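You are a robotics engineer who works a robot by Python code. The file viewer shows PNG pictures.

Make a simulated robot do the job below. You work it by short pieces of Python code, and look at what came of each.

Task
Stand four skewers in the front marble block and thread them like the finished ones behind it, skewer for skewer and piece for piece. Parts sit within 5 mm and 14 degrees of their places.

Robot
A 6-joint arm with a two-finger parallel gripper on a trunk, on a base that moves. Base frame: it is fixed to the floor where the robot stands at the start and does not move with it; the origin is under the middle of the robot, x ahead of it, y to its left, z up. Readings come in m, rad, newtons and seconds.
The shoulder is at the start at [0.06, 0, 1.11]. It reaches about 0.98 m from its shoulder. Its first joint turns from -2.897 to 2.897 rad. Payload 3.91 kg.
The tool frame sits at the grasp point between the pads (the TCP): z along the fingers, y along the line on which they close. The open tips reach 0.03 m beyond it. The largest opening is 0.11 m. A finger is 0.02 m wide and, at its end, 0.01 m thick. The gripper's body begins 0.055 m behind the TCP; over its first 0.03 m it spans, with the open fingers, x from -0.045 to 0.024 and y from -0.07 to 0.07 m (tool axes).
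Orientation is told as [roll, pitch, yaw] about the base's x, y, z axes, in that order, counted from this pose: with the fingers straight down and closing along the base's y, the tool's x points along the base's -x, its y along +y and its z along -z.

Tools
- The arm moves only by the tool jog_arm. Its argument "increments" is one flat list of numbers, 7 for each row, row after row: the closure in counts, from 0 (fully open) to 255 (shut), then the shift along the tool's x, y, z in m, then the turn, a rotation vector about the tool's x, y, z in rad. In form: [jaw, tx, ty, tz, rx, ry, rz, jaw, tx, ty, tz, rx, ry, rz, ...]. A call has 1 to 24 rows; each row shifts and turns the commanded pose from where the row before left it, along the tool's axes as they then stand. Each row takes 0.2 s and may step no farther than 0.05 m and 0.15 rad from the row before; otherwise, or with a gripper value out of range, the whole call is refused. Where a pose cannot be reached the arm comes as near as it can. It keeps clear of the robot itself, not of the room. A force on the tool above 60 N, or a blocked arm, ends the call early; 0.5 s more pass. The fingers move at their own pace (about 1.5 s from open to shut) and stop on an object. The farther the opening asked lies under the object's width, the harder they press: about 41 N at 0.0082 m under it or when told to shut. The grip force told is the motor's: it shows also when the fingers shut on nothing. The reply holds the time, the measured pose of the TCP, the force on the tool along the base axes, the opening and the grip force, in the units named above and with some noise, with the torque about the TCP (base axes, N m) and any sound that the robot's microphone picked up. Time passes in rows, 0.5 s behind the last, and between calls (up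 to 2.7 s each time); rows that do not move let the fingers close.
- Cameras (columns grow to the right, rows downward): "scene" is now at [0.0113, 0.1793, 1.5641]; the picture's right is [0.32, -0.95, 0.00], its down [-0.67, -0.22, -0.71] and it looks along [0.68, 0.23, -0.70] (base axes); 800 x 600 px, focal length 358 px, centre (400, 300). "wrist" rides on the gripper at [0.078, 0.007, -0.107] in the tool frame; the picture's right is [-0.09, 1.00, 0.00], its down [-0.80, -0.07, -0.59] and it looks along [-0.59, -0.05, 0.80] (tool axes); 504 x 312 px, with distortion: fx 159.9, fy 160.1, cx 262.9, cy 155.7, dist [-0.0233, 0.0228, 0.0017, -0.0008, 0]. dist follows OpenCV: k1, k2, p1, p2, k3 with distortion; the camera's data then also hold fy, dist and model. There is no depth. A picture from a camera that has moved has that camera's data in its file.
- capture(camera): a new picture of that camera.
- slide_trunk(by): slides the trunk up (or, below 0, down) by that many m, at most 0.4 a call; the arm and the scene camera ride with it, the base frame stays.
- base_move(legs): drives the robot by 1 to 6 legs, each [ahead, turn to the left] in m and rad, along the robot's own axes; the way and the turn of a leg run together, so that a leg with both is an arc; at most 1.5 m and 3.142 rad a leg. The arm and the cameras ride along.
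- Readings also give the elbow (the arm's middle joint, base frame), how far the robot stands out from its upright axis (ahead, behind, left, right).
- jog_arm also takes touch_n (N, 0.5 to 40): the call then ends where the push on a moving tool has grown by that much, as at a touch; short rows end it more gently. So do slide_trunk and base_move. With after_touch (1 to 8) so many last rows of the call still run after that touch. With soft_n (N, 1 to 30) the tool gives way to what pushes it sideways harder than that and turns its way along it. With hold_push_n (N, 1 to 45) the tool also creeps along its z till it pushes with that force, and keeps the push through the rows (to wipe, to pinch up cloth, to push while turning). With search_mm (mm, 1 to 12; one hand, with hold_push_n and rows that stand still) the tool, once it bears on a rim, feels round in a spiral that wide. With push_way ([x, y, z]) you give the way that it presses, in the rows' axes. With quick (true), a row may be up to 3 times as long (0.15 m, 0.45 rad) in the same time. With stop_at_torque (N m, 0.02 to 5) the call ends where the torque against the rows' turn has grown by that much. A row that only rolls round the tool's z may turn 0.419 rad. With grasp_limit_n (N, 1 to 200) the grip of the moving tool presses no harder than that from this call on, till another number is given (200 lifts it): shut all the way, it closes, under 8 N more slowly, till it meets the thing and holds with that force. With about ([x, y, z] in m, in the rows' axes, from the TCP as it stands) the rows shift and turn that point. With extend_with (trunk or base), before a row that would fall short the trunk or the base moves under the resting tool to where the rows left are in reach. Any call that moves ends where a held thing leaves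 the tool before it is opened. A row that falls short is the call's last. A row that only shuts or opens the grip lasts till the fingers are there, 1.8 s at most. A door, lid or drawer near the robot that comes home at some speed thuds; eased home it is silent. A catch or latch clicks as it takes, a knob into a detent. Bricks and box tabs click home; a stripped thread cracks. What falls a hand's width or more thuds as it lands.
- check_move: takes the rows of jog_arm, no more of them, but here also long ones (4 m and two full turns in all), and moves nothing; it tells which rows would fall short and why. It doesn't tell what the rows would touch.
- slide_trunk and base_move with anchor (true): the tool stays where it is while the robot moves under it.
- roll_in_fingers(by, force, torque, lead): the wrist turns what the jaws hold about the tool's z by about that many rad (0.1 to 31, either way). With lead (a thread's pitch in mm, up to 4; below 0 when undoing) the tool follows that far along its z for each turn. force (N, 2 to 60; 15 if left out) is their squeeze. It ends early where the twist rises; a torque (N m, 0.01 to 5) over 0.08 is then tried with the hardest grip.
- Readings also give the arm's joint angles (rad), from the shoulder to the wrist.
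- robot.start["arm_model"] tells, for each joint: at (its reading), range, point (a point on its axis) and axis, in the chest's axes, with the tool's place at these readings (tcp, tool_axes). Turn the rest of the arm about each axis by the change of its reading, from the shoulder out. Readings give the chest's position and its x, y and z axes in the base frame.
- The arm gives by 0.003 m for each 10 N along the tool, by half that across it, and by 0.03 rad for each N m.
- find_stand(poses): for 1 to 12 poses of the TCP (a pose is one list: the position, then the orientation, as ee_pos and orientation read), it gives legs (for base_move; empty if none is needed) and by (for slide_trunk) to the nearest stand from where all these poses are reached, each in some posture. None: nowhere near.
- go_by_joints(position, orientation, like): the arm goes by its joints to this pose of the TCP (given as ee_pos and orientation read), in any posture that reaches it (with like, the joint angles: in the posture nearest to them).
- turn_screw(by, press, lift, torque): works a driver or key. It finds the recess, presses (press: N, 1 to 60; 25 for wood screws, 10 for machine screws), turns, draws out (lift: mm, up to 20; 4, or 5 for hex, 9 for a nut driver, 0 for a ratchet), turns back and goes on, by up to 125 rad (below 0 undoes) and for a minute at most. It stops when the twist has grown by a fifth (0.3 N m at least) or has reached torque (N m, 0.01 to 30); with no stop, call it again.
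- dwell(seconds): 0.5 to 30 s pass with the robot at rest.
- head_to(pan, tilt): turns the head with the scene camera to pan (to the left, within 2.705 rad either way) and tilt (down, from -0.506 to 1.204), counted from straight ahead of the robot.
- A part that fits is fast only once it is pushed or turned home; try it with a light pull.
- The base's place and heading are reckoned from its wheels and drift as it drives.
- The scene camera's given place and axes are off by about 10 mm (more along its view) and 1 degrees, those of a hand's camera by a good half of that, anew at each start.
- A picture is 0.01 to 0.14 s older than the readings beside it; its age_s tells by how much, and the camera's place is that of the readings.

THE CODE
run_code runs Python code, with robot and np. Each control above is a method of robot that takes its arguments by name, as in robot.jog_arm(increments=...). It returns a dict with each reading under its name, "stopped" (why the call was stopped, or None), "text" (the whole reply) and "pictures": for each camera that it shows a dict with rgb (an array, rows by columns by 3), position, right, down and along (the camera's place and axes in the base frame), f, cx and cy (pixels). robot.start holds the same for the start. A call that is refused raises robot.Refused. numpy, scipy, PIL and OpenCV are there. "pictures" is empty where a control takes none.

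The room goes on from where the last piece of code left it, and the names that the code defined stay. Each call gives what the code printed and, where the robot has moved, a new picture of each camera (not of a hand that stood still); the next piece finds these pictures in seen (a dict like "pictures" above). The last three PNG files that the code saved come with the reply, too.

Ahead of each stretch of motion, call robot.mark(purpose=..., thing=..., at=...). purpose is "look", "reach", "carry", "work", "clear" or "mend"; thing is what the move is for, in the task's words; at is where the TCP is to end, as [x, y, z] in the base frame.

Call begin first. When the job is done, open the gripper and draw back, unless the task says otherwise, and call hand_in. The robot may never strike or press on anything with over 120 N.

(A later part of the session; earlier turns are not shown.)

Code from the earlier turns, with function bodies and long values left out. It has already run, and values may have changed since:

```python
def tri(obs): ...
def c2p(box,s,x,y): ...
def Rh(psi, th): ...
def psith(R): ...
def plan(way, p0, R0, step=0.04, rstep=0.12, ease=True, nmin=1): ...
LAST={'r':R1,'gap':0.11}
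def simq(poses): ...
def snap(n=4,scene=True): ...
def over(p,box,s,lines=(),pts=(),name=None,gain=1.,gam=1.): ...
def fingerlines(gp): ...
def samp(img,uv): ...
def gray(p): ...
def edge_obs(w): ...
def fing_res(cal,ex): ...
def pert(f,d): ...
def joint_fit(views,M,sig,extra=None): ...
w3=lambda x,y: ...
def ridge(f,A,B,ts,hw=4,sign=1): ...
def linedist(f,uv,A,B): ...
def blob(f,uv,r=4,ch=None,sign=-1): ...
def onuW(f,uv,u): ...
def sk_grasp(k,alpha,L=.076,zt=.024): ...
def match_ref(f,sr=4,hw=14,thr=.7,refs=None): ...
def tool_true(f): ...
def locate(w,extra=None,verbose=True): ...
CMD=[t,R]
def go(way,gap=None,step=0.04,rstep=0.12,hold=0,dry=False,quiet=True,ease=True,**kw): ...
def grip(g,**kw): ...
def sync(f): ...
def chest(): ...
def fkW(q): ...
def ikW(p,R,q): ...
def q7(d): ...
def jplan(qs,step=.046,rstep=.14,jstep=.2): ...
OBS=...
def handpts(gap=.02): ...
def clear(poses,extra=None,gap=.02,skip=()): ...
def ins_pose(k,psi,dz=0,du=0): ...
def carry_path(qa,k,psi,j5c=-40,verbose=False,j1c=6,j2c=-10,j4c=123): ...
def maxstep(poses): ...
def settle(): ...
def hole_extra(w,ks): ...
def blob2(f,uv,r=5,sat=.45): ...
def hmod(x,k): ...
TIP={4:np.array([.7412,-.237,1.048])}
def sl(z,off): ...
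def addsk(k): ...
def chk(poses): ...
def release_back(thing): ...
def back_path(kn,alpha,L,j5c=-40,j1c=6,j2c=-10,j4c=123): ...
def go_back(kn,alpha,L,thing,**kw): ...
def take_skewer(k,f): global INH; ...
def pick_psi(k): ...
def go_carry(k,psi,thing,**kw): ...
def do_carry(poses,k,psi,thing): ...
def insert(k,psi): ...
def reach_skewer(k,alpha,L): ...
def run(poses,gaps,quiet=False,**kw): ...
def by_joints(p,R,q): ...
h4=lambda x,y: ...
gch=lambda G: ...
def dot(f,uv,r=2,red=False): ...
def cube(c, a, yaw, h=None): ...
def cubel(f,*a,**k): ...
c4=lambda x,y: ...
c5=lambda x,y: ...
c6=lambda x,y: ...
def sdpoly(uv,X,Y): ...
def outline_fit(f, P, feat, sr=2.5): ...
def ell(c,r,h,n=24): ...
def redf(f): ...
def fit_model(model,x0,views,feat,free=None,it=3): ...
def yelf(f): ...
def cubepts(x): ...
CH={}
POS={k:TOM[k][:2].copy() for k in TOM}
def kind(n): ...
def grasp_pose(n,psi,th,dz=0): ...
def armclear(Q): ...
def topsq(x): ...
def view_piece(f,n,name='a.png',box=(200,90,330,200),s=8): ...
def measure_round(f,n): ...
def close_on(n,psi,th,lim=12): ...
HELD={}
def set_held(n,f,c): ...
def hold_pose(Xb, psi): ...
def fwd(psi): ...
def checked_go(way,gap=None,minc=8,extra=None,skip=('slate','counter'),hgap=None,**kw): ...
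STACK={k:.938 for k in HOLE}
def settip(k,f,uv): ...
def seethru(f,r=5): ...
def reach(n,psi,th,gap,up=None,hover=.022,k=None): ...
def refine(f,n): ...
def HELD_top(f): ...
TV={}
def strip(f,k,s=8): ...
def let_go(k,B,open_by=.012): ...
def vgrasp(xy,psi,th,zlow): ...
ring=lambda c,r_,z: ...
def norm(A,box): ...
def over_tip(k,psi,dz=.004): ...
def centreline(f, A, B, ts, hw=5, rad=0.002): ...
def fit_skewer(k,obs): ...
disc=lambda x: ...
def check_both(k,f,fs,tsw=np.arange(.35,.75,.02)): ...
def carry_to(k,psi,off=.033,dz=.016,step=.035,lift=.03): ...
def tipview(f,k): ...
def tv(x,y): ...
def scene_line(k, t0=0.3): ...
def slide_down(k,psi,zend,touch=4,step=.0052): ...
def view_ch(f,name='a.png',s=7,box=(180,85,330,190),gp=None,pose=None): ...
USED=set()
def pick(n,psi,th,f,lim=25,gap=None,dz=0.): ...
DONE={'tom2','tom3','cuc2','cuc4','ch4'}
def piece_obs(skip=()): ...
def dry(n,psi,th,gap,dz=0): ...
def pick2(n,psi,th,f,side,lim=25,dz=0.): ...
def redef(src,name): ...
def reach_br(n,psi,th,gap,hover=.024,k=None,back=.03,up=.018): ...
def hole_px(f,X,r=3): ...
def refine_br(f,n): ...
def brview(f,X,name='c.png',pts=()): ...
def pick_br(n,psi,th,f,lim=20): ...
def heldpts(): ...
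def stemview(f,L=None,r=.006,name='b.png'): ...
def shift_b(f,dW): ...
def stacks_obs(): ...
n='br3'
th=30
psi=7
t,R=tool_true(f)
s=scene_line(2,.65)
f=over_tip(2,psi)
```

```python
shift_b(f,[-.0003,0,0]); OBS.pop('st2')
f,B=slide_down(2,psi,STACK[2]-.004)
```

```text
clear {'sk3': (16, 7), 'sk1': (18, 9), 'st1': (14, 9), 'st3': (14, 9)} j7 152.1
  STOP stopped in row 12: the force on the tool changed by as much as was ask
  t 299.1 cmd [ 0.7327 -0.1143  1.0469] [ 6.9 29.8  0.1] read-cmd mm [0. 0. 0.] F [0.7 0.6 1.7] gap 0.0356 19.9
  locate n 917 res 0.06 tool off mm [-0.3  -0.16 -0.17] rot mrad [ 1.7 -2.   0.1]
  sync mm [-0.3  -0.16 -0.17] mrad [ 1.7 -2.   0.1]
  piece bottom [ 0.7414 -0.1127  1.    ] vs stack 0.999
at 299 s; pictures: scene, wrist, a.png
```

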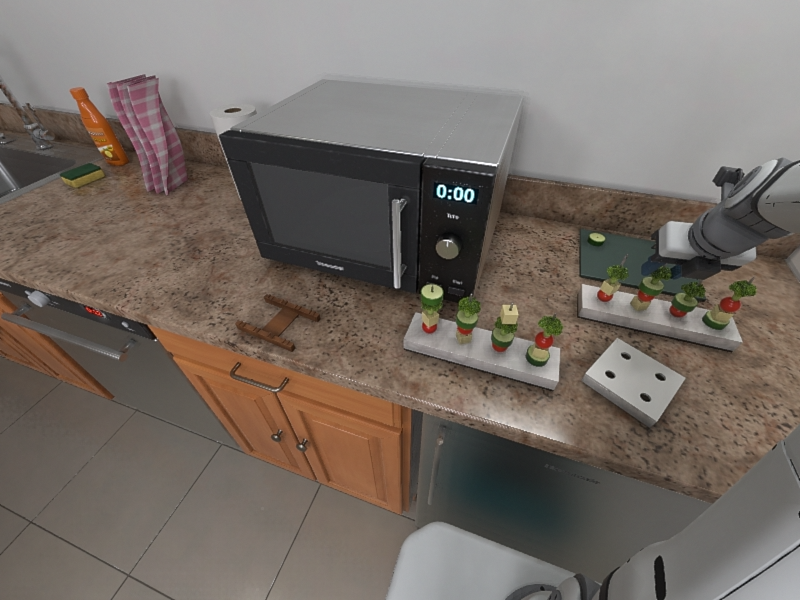

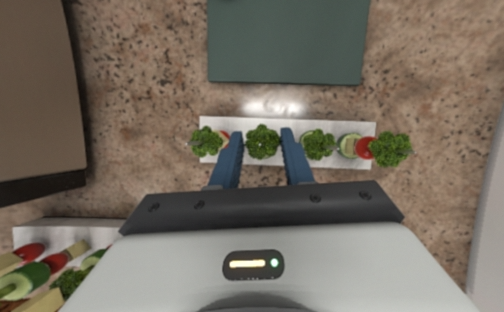

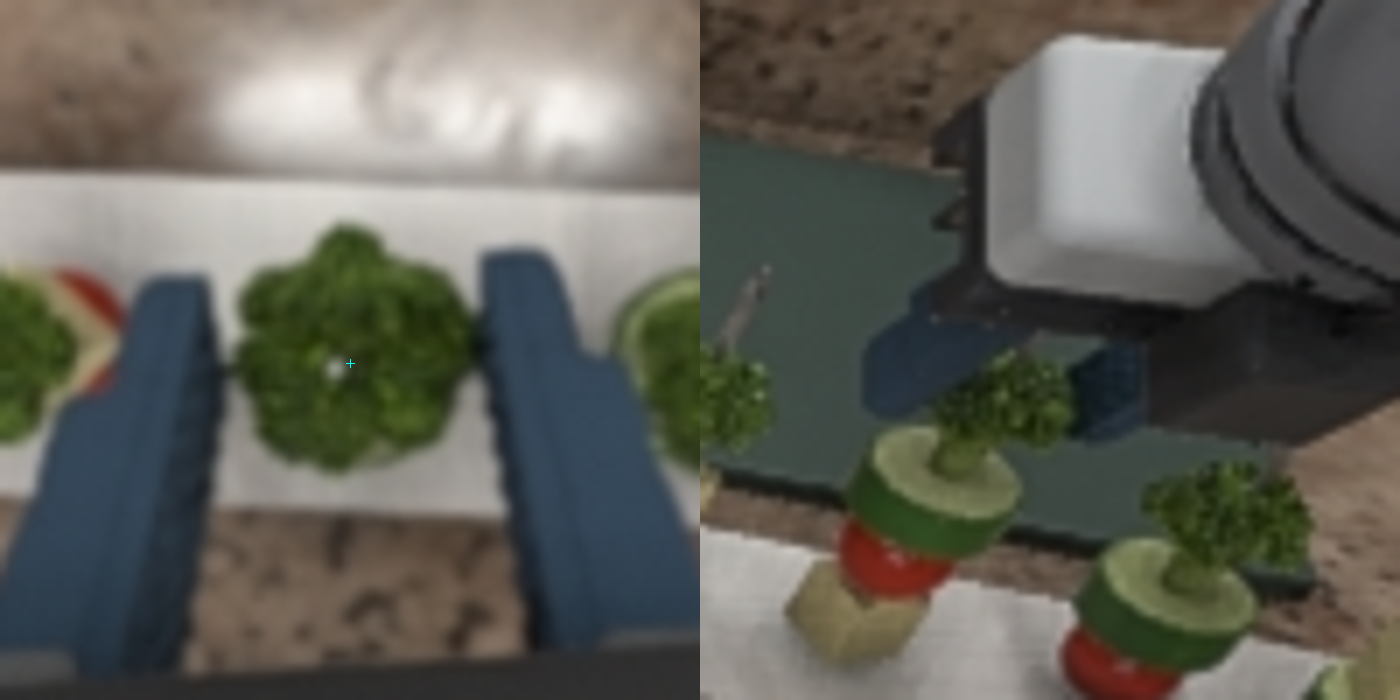

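```python
let_go(2,B); STACK[2]=1.034; stacks_obs(); o=OBS.pop('st2')
n='cuc1'; psi=10; th=31
f=reach(n,psi,th,LAST['gap'],k=2); OBS['st2']=o; refine(f,n); view_piece(f,n,'c.png',s=6)
```

```text
t 299.9 cmd [ 0.7324 -0.1144  1.0468] [ 7.  29.9 -0. ] read-cmd mm [-2.1  0.2  0.1] F [ 0.1 -0.6  0.2] gap 0.0478 0.2
   ['mean force: [0.33, -0.16, 0.36]']
  clear {'sk3': (10, 0), 'sk1': (15, 0), 'st1': (11, 0), 'st3': (12, 0)} own {'sk2': (15, 3)} {} j7max 160.5 j4 68.0 108.0 j6min 36.0 9
  t 302.2 cmd [ 0.9555 -0.0491  0.9734] [10. 31.  0.] read-cmd mm [-0.5  1.  -0.5] F [ 0.3  0.  -0.4] gap 0.0478 0.0
   ['mean force: [0.36, 0.06, -0.11]']
  locate n 147 res 0.07 tool off mm [ 1.6  -0.65  0.87] rot mrad [-0.9 -3.6  2. ]
  sync mm [1.13 0.37 0.38] mrad [-6.  -7.5 -3.3]
  r 0.017 0.1
  refine cuc1 [ 0.9698 -0.0479] [ 0.2 -0.6]
at 302 s; pictures: scene, wrist, c.png
```

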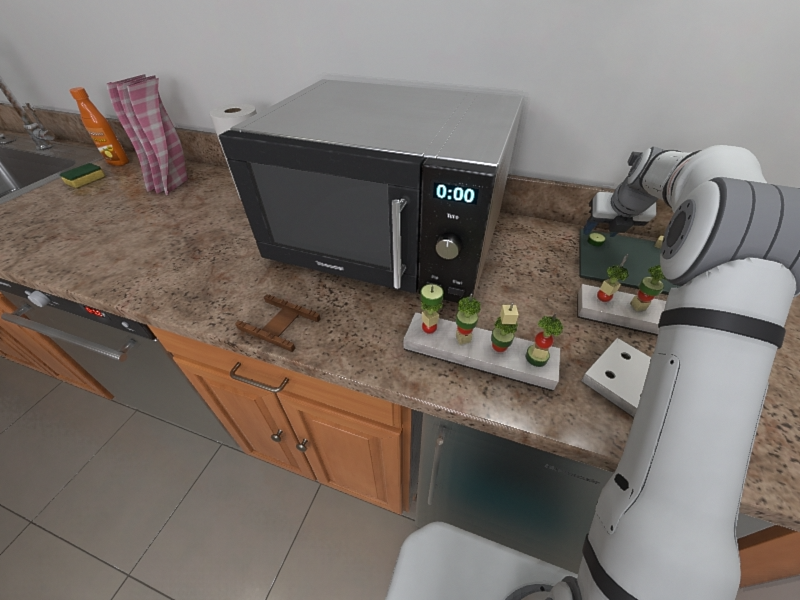

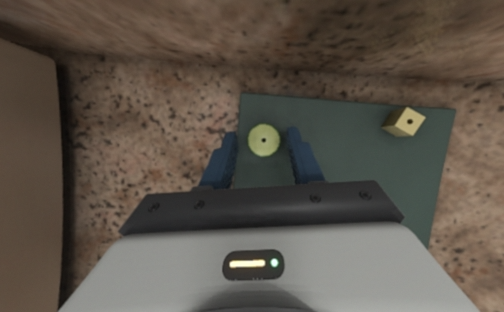

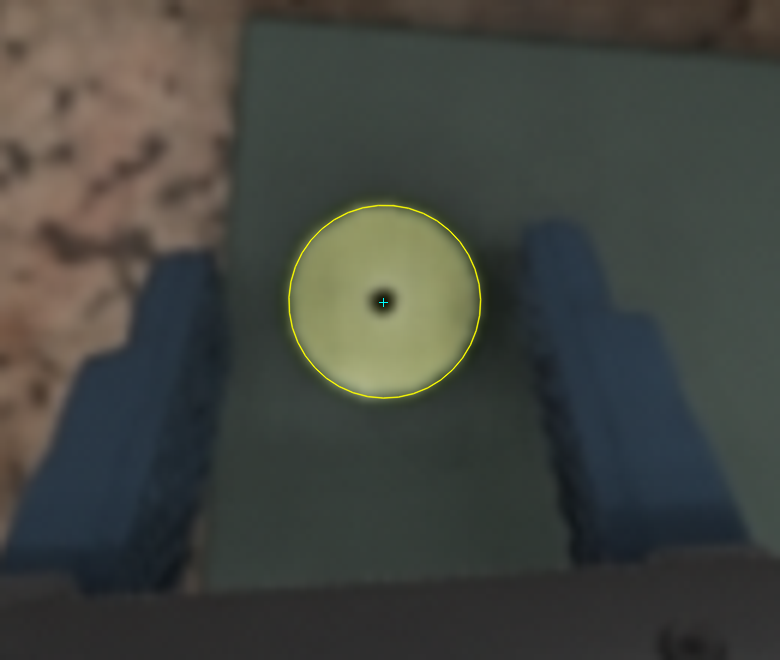

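```python
f=pick(n,psi,th,f,lim=25); DONE.add(n)
```

```text
r 0.017 0.1
  refine cuc1 [ 0.9698 -0.0479] [0. 0.]
  t 303.5 cmd [ 0.9597 -0.0497  0.9514] [10. 31.  0.] read-cmd mm [-1.9 -1.7 -0. ] F [ 0.3 -0.5 -0.1] gap 0.0478 0.2
  locate n 158 res 0.09 tool off mm [0.67 0.64 0.23] rot mrad [-0.6 -2.9  0.9]
  sync mm [-1.26 -1.05  0.2 ] mrad [ 1.1 -4.2  5.1]
  r 0.017 0.15
  refine cuc1 [ 0.9699 -0.0478] [0.1 0. ]
  t 304.4 cmd [ 0.9598 -0.0496  0.9514] [10. 31.  0.] read-cmd mm [-1.2  0.2 -0.3] F [-0.2 -0.8  0.4] gap 0.0349 21.2
  locate n 160 res 0.08 tool off mm [1.97 0.27 0.29] rot mrad [-1.  -4.3  0.9]
  sync mm [ 0.75  0.46 -0.03] mrad [-2.8  4.2 -1. ]
  r 0.0169 0.19
  refine cuc1 [ 0.9698 -0.0476] [-0.1  0.3]
  held [-0.0051 -0.      0.0269] 30.7
at 304 s; pictures: scene, wrist, c.png
```

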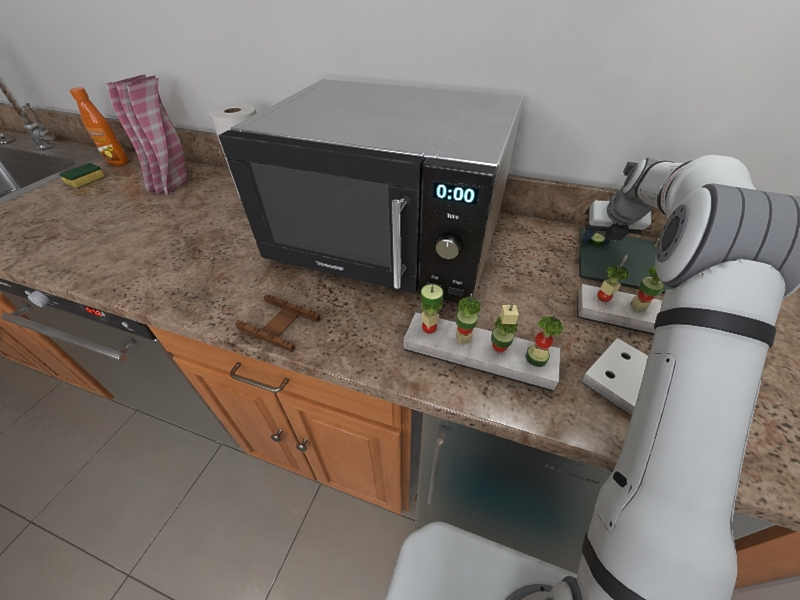

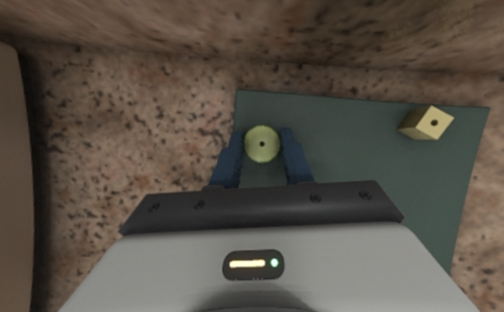

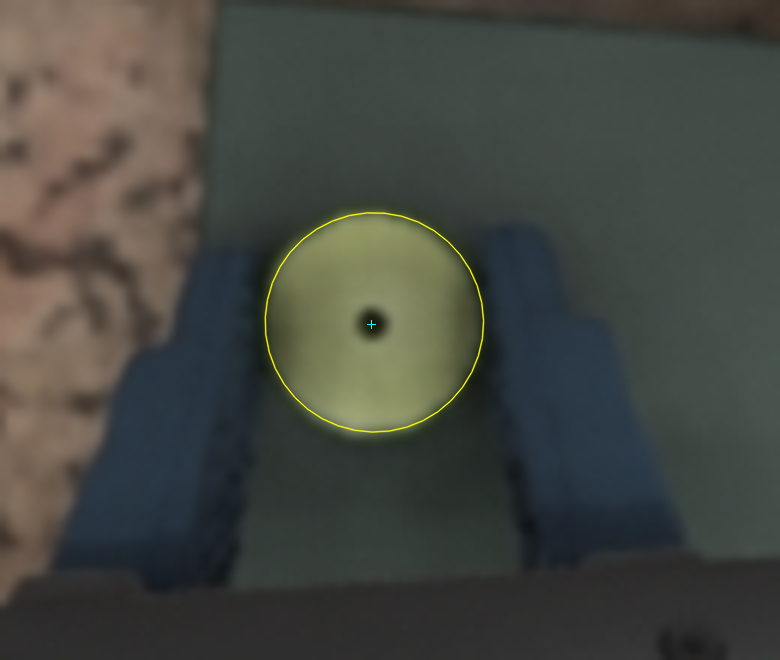

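```python
psi=10
f=carry_to(1,psi,off=.036); print(scene_line(1,.76))
```

```text
clear {'sk2': (48, 34), 'sk1': (19, 34), 'st1': (46, 34), 'st2': (43, 34)} {} j7max 162.0 j4 65.0 99.0 j6min 39.0
  t 306.8 cmd [ 0.7678 -0.0476  1.0978] [10.  30.7 -0. ] read-cmd mm [ 0.1 -0.6  0.4] F [ 0.5 -1.3 -0.1] gap 0.0349 24.2
   ['mean force: [-0.25, -0.04, -0.35]']
  locate n 1227 res 0.05 tool off mm [-0.39  0.04 -0.49] rot mrad [-0.3 -1.1  0.1]
  sync mm [-0.28 -0.56 -0.07] mrad [-0.2  3.7 -1.7]
  hole-tip mm [35.   5.7 15.9]
(np.float64(1.59), array([0.31, 0.95]), 11)
at 307 s; pictures: scene, wrist, a.png
```

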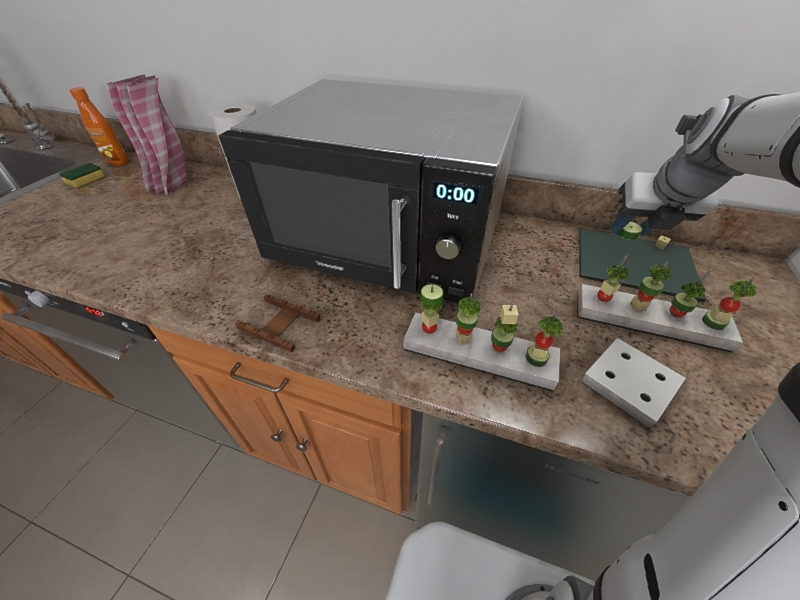

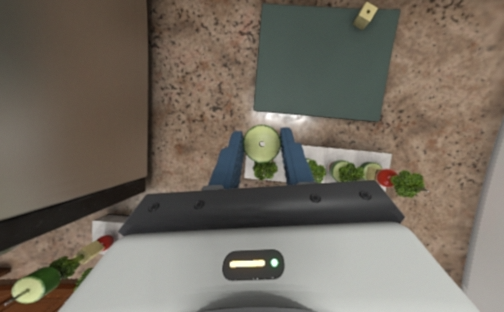

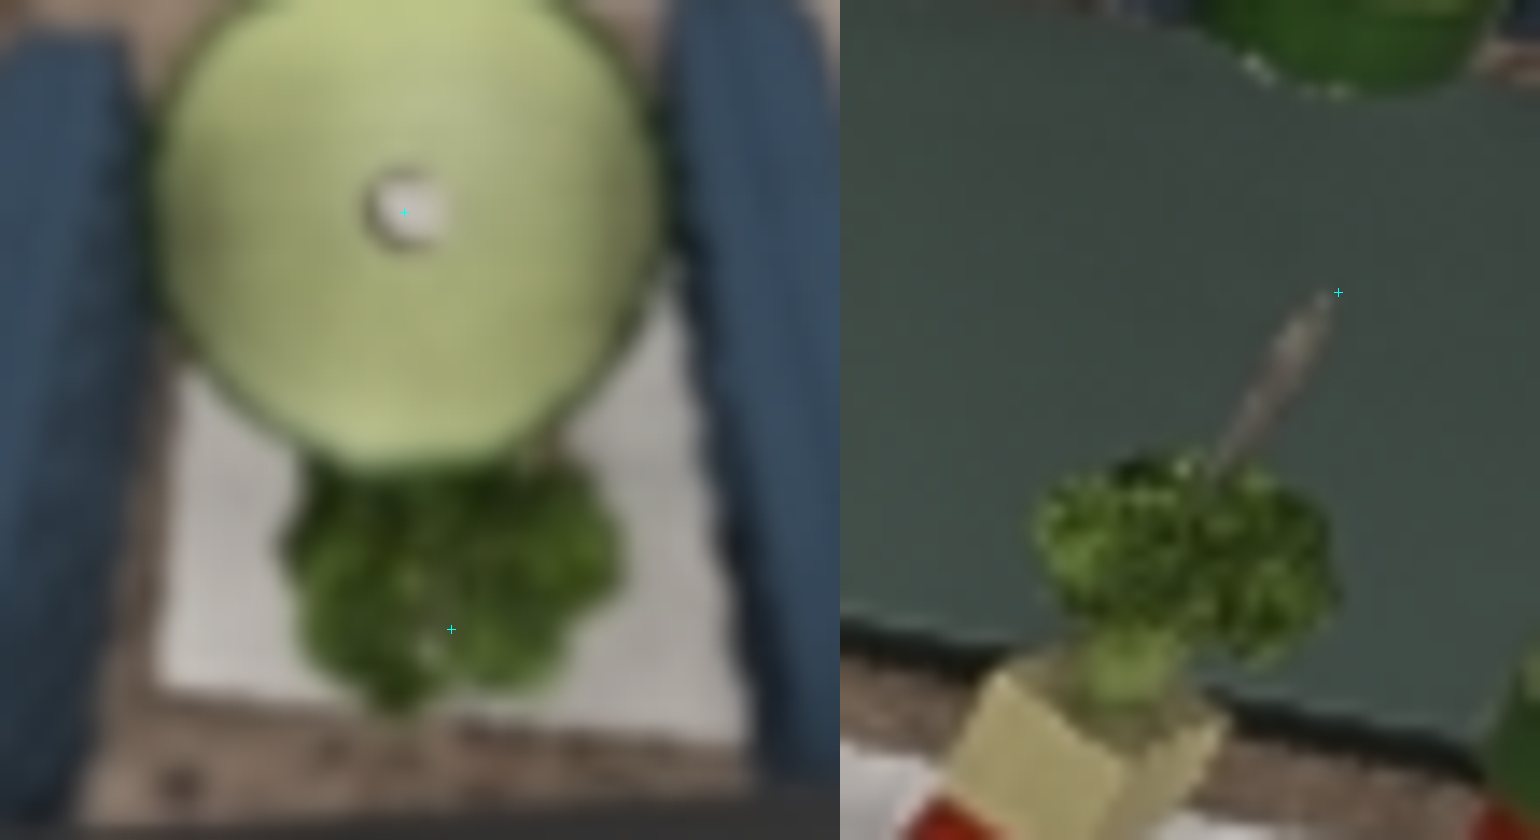

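```python
settip(1,f,tv(429,650)); s=scene_line(1,.78); print(s)
ut=c2p(TV['sbox'],14,1330-840,292); print(tri([(f,tv(429,650)),(TV['fs'],ut)]))
assert abs(s[0])<1
f=over_tip(1,psi); print(scene_line(1,.78))
```

```text
tip 1 [ 0.7396 -0.0506  1.048 ] change [-1.9  1.6  0. ] lean [-0.4 -0.3]
(np.float64(0.71), array([0.31, 0.95]), 10)
(array([ 0.7398, -0.0507,  1.0489]), [array([0.1, 0. ]), array([-0.1, -0. ])])
  t 308.1 cmd [ 0.7304 -0.0523  1.0858] [10.  30.7 -0. ] read-cmd mm [-0.   0.1  1.2] F [-0.7  0.9  0.1] gap 0.0349 24.4
   ['mean force: [0.3, -0.23, 0.05]']
  locate n 1041 res 0.07 tool off mm [ 0.28  0.49 -0.46] rot mrad [ 1.  -1.1  0.9]
  sync mm [0.27 0.62 0.73] mrad [ 0.3  1.8 -1.7]
  hole-tip mm [0.2 0.6 4.7]
(np.float64(0.34), array([0.31, 0.95]), 10)
at 308 s; pictures: scene, wrist, a.png
```

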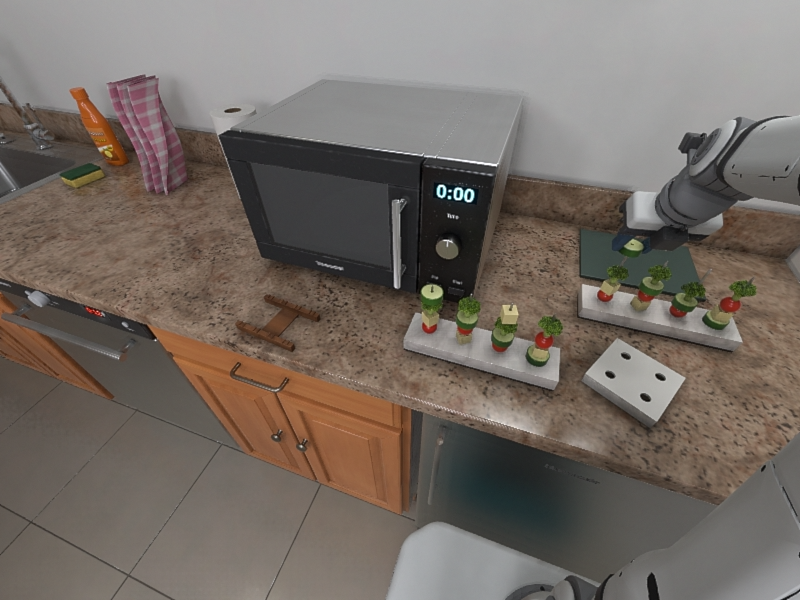

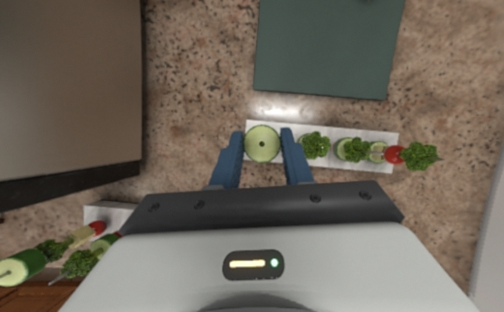

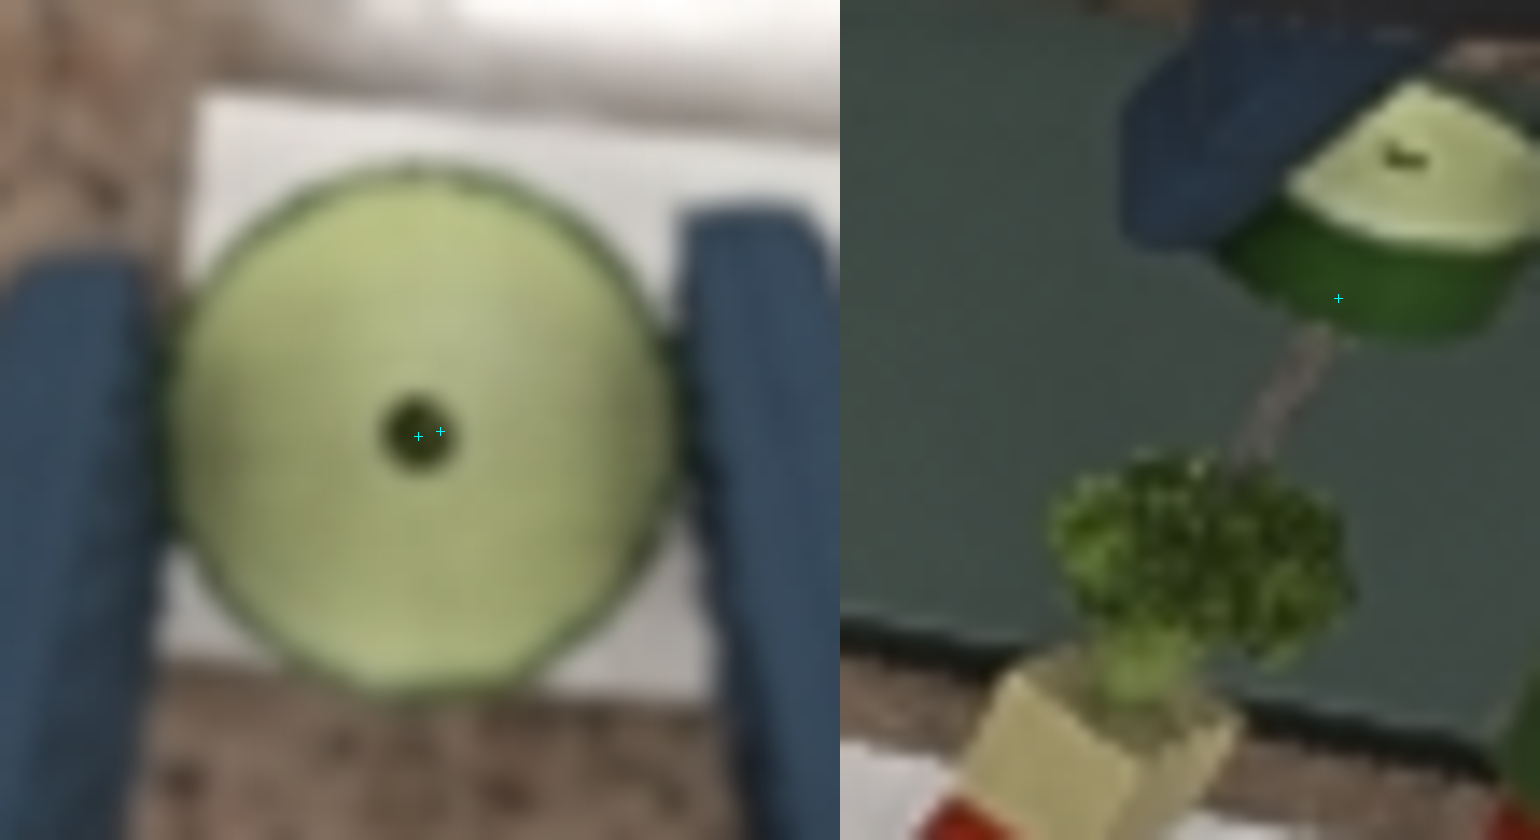

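```python
TIP[1]=TIP[1]+[.0001,.0002,0]; OBS.pop('st1')
f,B=slide_down(1,psi,STACK[1]-.004)
```

```text
clear {'sk2': (15, 6), 'st2': (9, 6)} j7 156.6
  STOP stopped in row 9: the force on the tool changed by as much as was aske
  t 310.6 cmd [ 0.7301 -0.0531  1.0532] [ 9.9 31.  -0. ] read-cmd mm [0. 0. 0.] F [-0.3 -0.1  1.3] gap 0.0349 24.3
  locate n 678 res 0.07 tool off mm [ 0.05  0.41 -1.22] rot mrad [ 1.6 -1.9  0.8]
  sync mm [ 0.05  0.41 -1.22] mrad [ 1.6 -1.9  0.8]
  piece bottom [ 0.7396 -0.0509  1.0183] vs stack 1.018
at 311 s; pictures: scene, wrist, a.png
```

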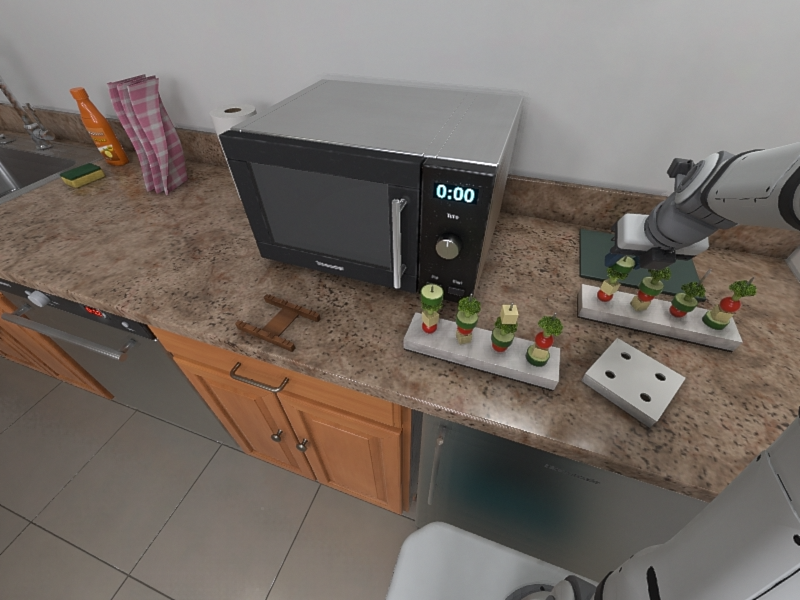

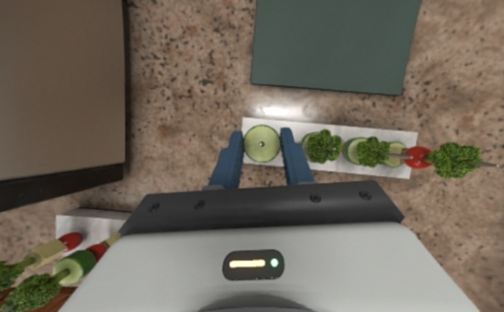

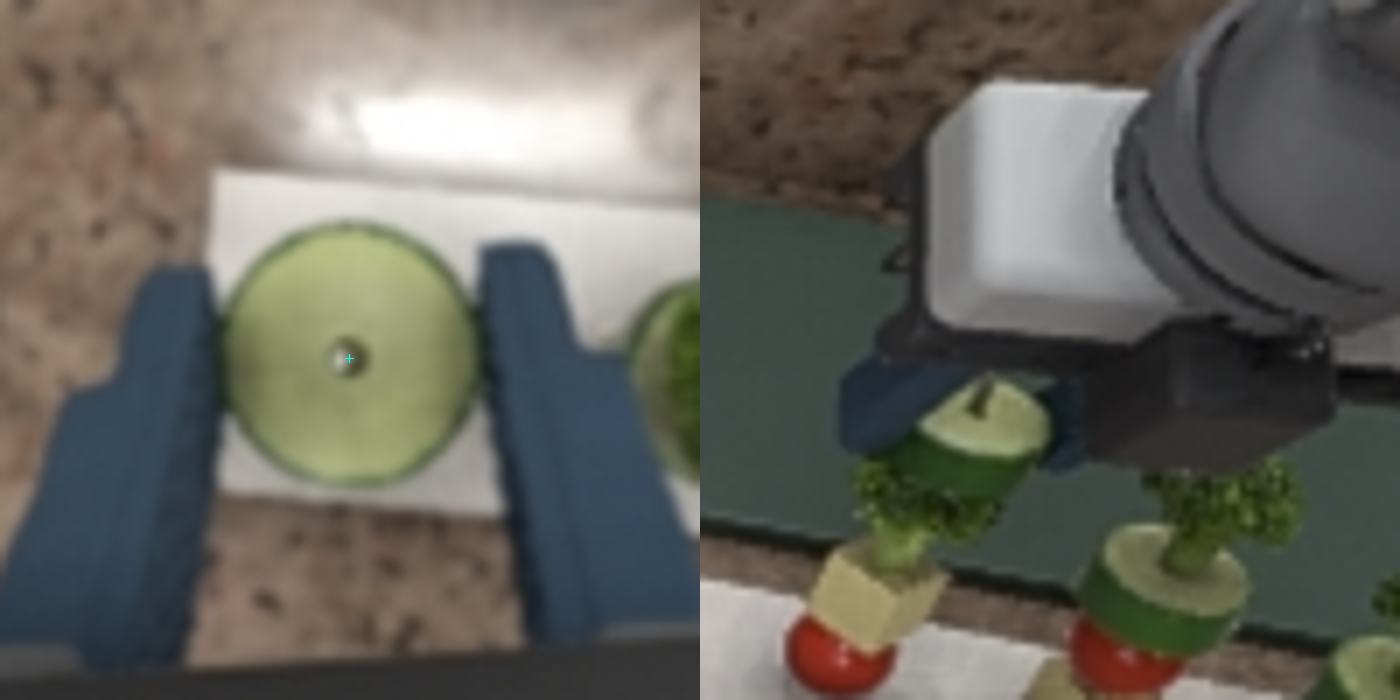

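```python
let_go(1,B); STACK[1]=1.0343; stacks_obs()
for th_ in (30,36,40,44):
    for ps in (-5,-8,-11,-14):
        pg=grasp_pose('ch3',ps,th_,.001)
        fine=plan([(pg+[-.1,0,.12],ps,th_),(pg+[0,0,.03],ps,th_),(pg,ps,th_)],*CMD,.01,.05,False); Q=simq(fine)
        print(th_,ps,Q[-1].round(1),'j7max',Q[:,5].max().round(1),'j6min',Q[:,4].min().round(1),armclear([q7(Q[-1][:6])]))
# the other pair of faces: yaw 66
for th_ in (0,10,20,30):
    for ps in (60,66):
        pg=grasp_pose('ch3',ps,th_,.001)
        fine=plan([(pg+[-.1,0,.12],ps*.7,th_),(pg+[0,0,.03],ps,th_),(pg,ps,th_)],*CMD,.01,.05,False); Q=simq(fine)
        print(th_,ps,Q[-1].round(1),'j7max',Q[:,5].max().round(1),'j6min',Q[:,4].min().round(1),armclear([q7(Q[-1][:6])]),clear([(pg,Rh(ps,th_))],gap=.032,skip=('slate','counter')))
```

```text
t 311.4 cmd [ 0.7302 -0.0527  1.052 ] [ 9.9 31.1 -0.1] read-cmd mm [ 0.1 -0.4  0.9] F [ 0.8 -0.9  0.7] gap 0.0481 0.1
   ['mean force: [-0.22, -0.19, 0.43]']
30 -5 [ 12.8  53.   50.7   5.1  46.5 170.1   0.    1. ] j7max 170.7 j6min 33.9 {}
30 -8 [ 12.3  52.9  51.    2.7  46.2 174.8   0.    0. ] j7max 175.1 j6min 33.8 {}
30 -11 [ 11.8  52.9  51.1   0.3  46.1 179.5   0.    0. ] j7max 179.5 j6min 33.8 {}
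30 -14 [ 11.3  52.9  51.   -2.1  46.1 184.2   0.    0. ] j7max 184.2 j6min 33.7 {}
36 -5 [ 13.   49.5  59.7   7.7  35.4 167.6   0.    1. ] j7max 168.5 j6min 33.4 {}
36 -8 [ 12.4  49.3  59.9   4.1  34.9 173.4   0.    0. ] j7max 173.9 j6min 33.4 {}
36 -11 [ 11.8  49.3  60.    0.4  34.7 179.3   0.    0. ] j7max 179.4 j6min 33.3 {}
36 -14 [ 11.3  49.3  60.   -3.3  34.8 185.3   0.    0. ] j7max 185.3 j6min 33.1 {}
40 -5 [ 13.1  47.7  64.6  10.5  28.4 164.8   0.    1. ] j7max 166.4 j6min 28.4 {'sk3': (45, 0)}
40 -8 [ 12.5  47.5  64.9   5.6  27.8 171.9   0.    0. ] j7max 172.7 j6min 27.8 {'sk3': (46, 0)}
40 -11 [ 11.8  47.5  65.    0.6  27.5 179.2   0.    0. ] j7max 179.2 j6min 27.5 {'sk3': (48, 0), 'sk2': (49, 0)}
40 -14 [ 11.2  47.5  64.9  -4.5  27.7 186.5   0.    0. ] j7max 186.5 j6min 27.7 {'sk3': (50, 0), 'sk2': (48, 0)}
44 -5 [ 13.3  46.3  69.   14.9  21.6 160.4   0.    1. ] j7max 163.2 j6min 21.6 {'sk3': (35, 0), 'sk2': (45, 0)}
44 -8 [ 12.6  46.1  69.3   8.1  20.8 169.4   0.    1. ] j7max 170.9 j6min 20.8 {'sk3': (36, 0), 'sk2': (43, 0), 'st2': (50, 0)}
44 -11 [ 11.9  46.1  69.4   0.8  20.5 178.9   0.    0. ] j7max 179.0 j6min 20.5 {'sk3': (38, 0), 'sk2': (41, 0), 'st2': (48, 0)}
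44 -14 [ 11.1  46.1  69.3  -6.5  20.7 188.4   0.    0. ] j7max 188.4 j6min 20.7 {'sk3': (41, 0), 'sk2': (39, 0), 'st2': (48, 0)}
0 60 [ 11.7  70.1  14.6   0.   95.1 108.8  77.    1. ] j7max 153.0 j6min 36.5 {'sk3': (19, 0), 'sk2': (13, 0), 'sk1': (42, 0), 'st3': (48, 0), 'st2': (24, 0), 'st1': (40, 0)} {'back': (1, 0), 'backwall': (-13, 0)}
0 66 [ 11.7  66.5  22.    0.   91.3 102.8  72.9   1. ] j7max 152.7 j6min 36.5 {'sk3': (31, 0), 'sk2': (27, 0), 'st2': (39, 0)} {'back': (1, 0), 'backwall': (-10, 0)}
10 60 [ 14.4  70.   14.9   8.9  92.1 106.7  64.8   1. ] j7max 152.5 j6min 35.8 {'sk4': (39, 0), 'sk3': (13, 0), 'sk2': (22, 0), 'st3': (47, 0), 'st4': (44, 0), 'st2': (29, 0)} {'back': (-1, 0), 'backwall': (-2, 0)}
10 66 [ 14.4  70.2  14.5   9.1  93.3 100.7  68.8   1. ] j7max 152.2 j6min 35.8 {'sk4': (38, 0), 'sk3': (12, 0), 'sk2': (21, 0), 'st3': (45, 0), 'st4': (43, 0), 'st2': (28, 0)} {'back': (-3, 0), 'backwall': (-4, 0)}
20 60 [ 17.   79.6  -4.   18.5  98.8 107.3  47.9   0. ] j7max 151.9 j6min 35.1 {'counter': (29, 0), 'sk4': (-6, 0), 'holder': (7, 0), 'sk3': (-26, 0), 'sk2': (10, 0), 'st3': (4, 0), 'st4': (-4, 0), 'st2': (4, 0)} {'back': (-1, 0), 'backwall': (5, 0)}
20 66 [17.1 66.5 23.3 18.4 87.5 96.8 57.1  1. ] j7max 151.6 j6min 35.2 {'sk4': (32, 0), 'sk3': (23, 0), 'sk2': (45, 0), 'st4': (42, 0), 'st2': (49, 0)} {'back': (-3, 0), 'backwall': (2, 0)}
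30 60 [ 19.6  74.6   8.5  28.2  90.5 102.7  43.9   1. ] j7max 151.3 j6min 34.4 {'sk4': (-8, 0), 'holder': (42, 0), 'sk3': (-3, 0), 'sk2': (38, 0), 'st3': (22, 0), 'st4': (2, 0), 'st2': (32, 0)} {'back': (1, 0), 'backwall': (13, 0)}
30 66 [19.7 75.3  7.3 28.4 94.  97.5 55.   1. ] j7max 151.0 j6min 34.5 {'sk4': (-12, 0), 'holder': (36, 0), 'sk3': (-6, 0), 'sk2': (37, 0), 'st3': (19, 0), 'st4': (-2, 0), 'st2': (30, 0)} {'back': (-2, 0), 'backwall': (8, 0)}
at 311 s; pictures: scene, wrist
```

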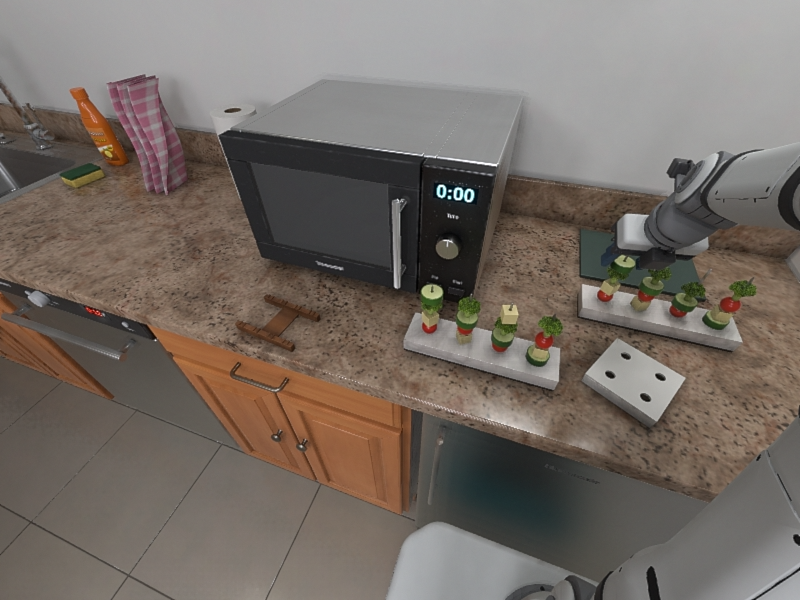

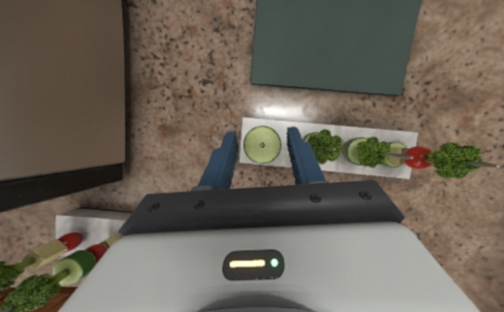

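```python
n='ch3'; psi=-6; th=44
left=np.array([-np.sin(np.deg2rad(psi)),np.cos(np.deg2rad(psi)),0])
offs=fwd(psi)*.002-left*.0078
P0=POS[n].copy(); POS[n]=P0+offs[:2]; o=OBS.pop('st1')
try:
    f=reach(n,psi,th,LAST['gap'],k=1,hover=.025)
finally:
    POS[n]=P0; OBS['st1']=o
refine(f,n); view_ch(f,'c.png',6)
```

```text
clear {'back': (36, 62), 'sk2': (10, 0), 'st2': (8, 0)} own {'sk1': (15, 2)} {} j7max 163.2 j4 68.0 110.0 j6min 24.0 10
  t 314.1 cmd [ 0.9828 -0.1978  0.9734] [-6. 44.  0.] read-cmd mm [ 0.1  2.  -1.1] F [0.3 0.3 0.3] gap 0.0481 0.0
   ['mean force: [0.11, 0.0, 0.03]']
  locate n 492 res 0.07 tool off mm [ 0.59 -0.79 -1.31] rot mrad [-0.4 -2.1 -0.2]
  sync mm [ 0.71  1.2  -2.4 ] mrad [2.6 5.5 3.3]
  yaw -24.1 0.0214 0.11
  refine ch3 [ 1.0025 -0.1918] [-0.1 -0.2]
at 314 s; pictures: scene, wrist, c.png
```

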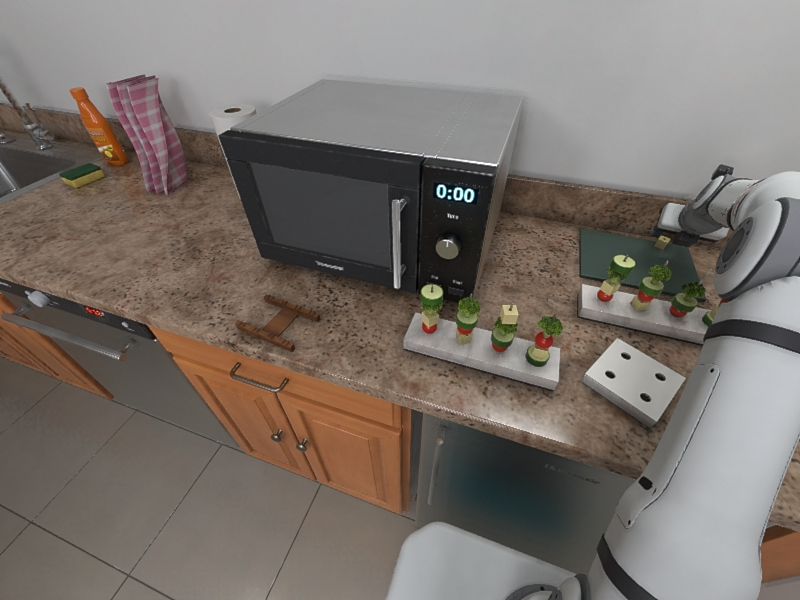

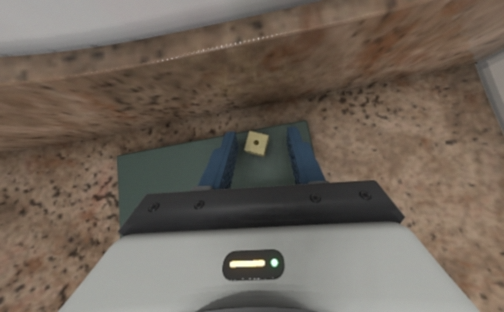

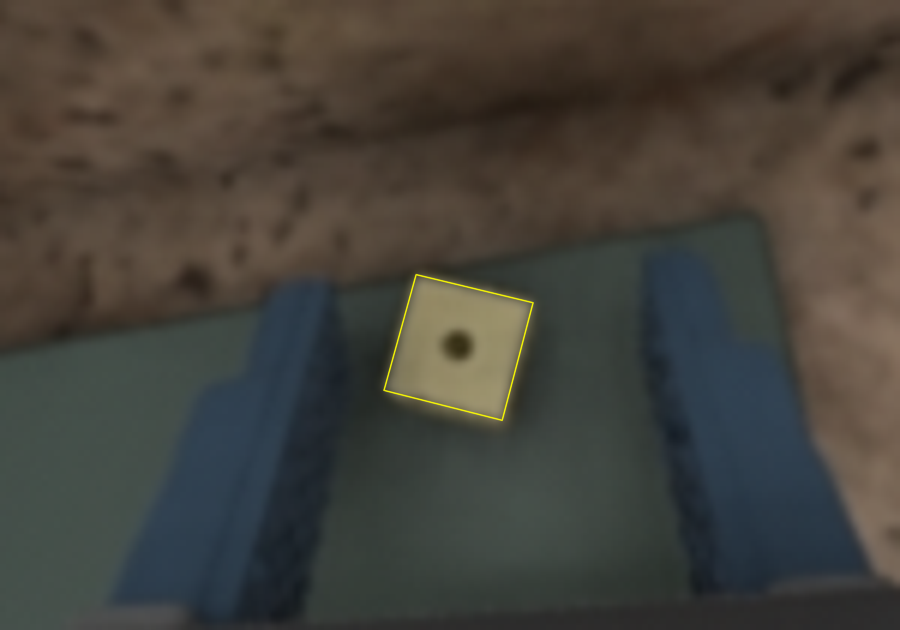

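```python
R=Rh(psi,th); pg=grasp_pose(n,psi,th,.001)+offs
r=go([(pg+[-.001,0,.016],psi,th),(pg,psi,th)],step=.008,touch_n=3,ease=False); w=snap(3,False); f=locate(w); sync(f); refine(f,n)
assert not r['stopped']
pg=grasp_pose(n,psi,th,.001)+offs
run([(pg,R)]*4,[.040,.032,.024,0.0],True,grasp_limit_n=22)
w=snap(); f=locate(w); sync(f)
POS[n]=POS[n]+(fwd(psi)*.003-left*.0078)[:2]; CH[n][3]=psi/1000-.002
c=refine(f,n); c=refine(f,n); set_held(n,f,c)
HELD['yaw']=(CH[n][3]*1000-psith(CMD[1])[0]+45)%90-45; print('  yaw in hand',HELD['yaw'].round(1)); view_ch(f,'c.png',6)
```

```text
t 315.4 cmd [ 0.9867 -0.198   0.9494] [-6. 44.  0.] read-cmd mm [ 0.  -0.3 -0.7] F [-0.1 -0.9  0.4] gap 0.0481 0.1
  locate n 322 res 0.1 tool off mm [ 0.44  0.09 -0.01] rot mrad [ 0.4 -2.2  2.1]
  sync mm [ 0.46 -0.24 -0.71] mrad [-0.2 -1.   2.7]
  yaw -23.8 0.0211 0.07
  refine ch3 [ 1.0027 -0.1918] [0.1 0. ]
  t 317.2 cmd [ 0.9868 -0.198   0.9494] [-6. 44.  0.] read-cmd mm [ 0.1 -0.2 -0.2] F [ 0.2 -1.3  0.8] gap 0.0207 19.8
   ['mean force: [0.03, -0.11, 0.02]']
  locate n 341 res 0.09 tool off mm [ 0.35  0.03 -0.07] rot mrad [ 0.4 -2.3  2. ]
  sync mm [ 0.41 -0.17 -0.29] mrad [ 1.2  0.5 -3.7]
  yaw -4.8 0.021 0.1
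  refine ch3 [ 1.0044 -0.2   ] [-0.4 -0.1]
  yaw -5.0 0.021 0.11
  refine ch3 [ 1.0044 -0.2   ] [-0.  0.]
  held [-0.0019 -0.      0.0268] 44.0
  yaw in hand 1.2
at 317 s; pictures: scene, wrist, c.png
```

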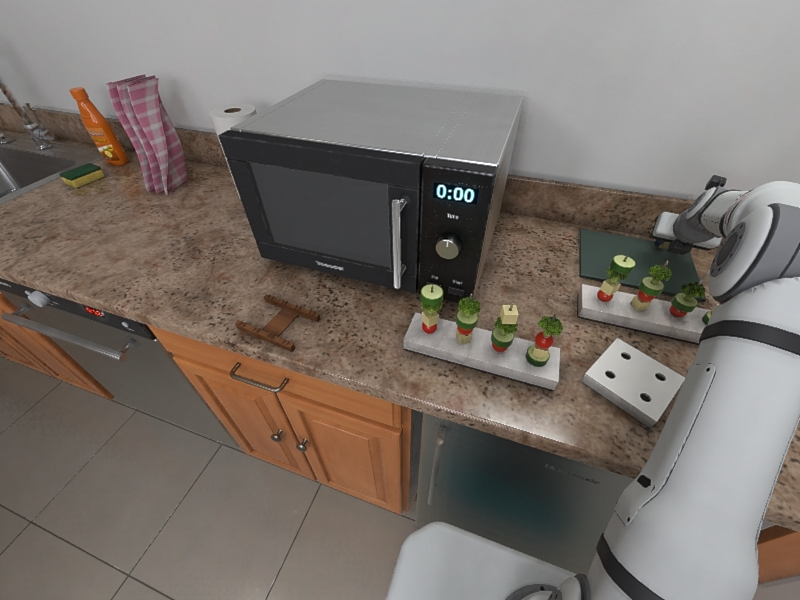

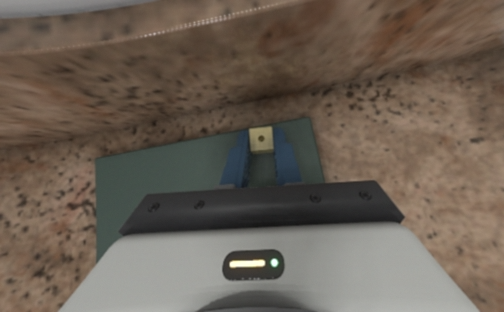

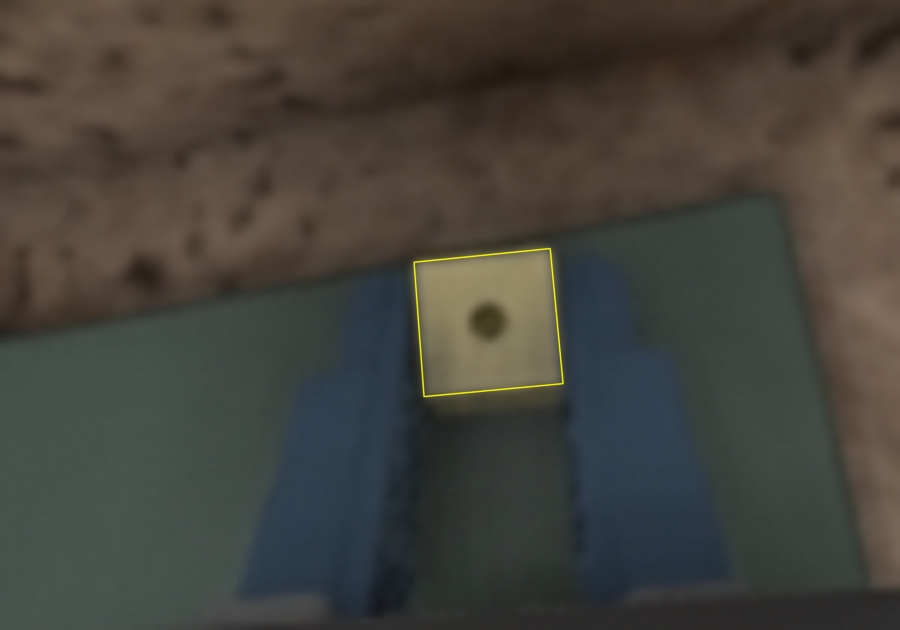

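```python
USED.add(n); DONE.add(n); psi=16.5
f=carry_to(3,psi,off=.024); print(scene_line(3,.74))
```

```text
clear {'back': (33, 0), 'sk4': (46, 40), 'sk3': (16, 40), 'sk2': (36, 40), 'backwall': (48, 0), 'st4': (44, 40), 'st2': (38, 40)} {'sk3': (42, 0)} j7max 164.7 j4 66.0 105.0 j6min 23.0
  t 320.1 cmd [ 0.7476 -0.174   1.0956] [16.5 44.   0. ] read-cmd mm [-1.5 -0.9  2.6] F [-0.  -0.5  0.1] gap 0.0207 18.9
   ['mean force: [-0.22, -0.25, -0.19]']
  locate n 1366 res 0.04 tool off mm [ 0.37  0.35 -0.14] rot mrad [ 1.5 -1.  -0.4]
  sync mm [-1.11 -0.58  2.46] mrad [-3.1 -3.6 -0.5]
  hole-tip mm [22.   6.1 18.5]
(np.float64(0.37), array([0.47, 0.88]), 12)
at 320 s; pictures: scene, wrist, a.png
```

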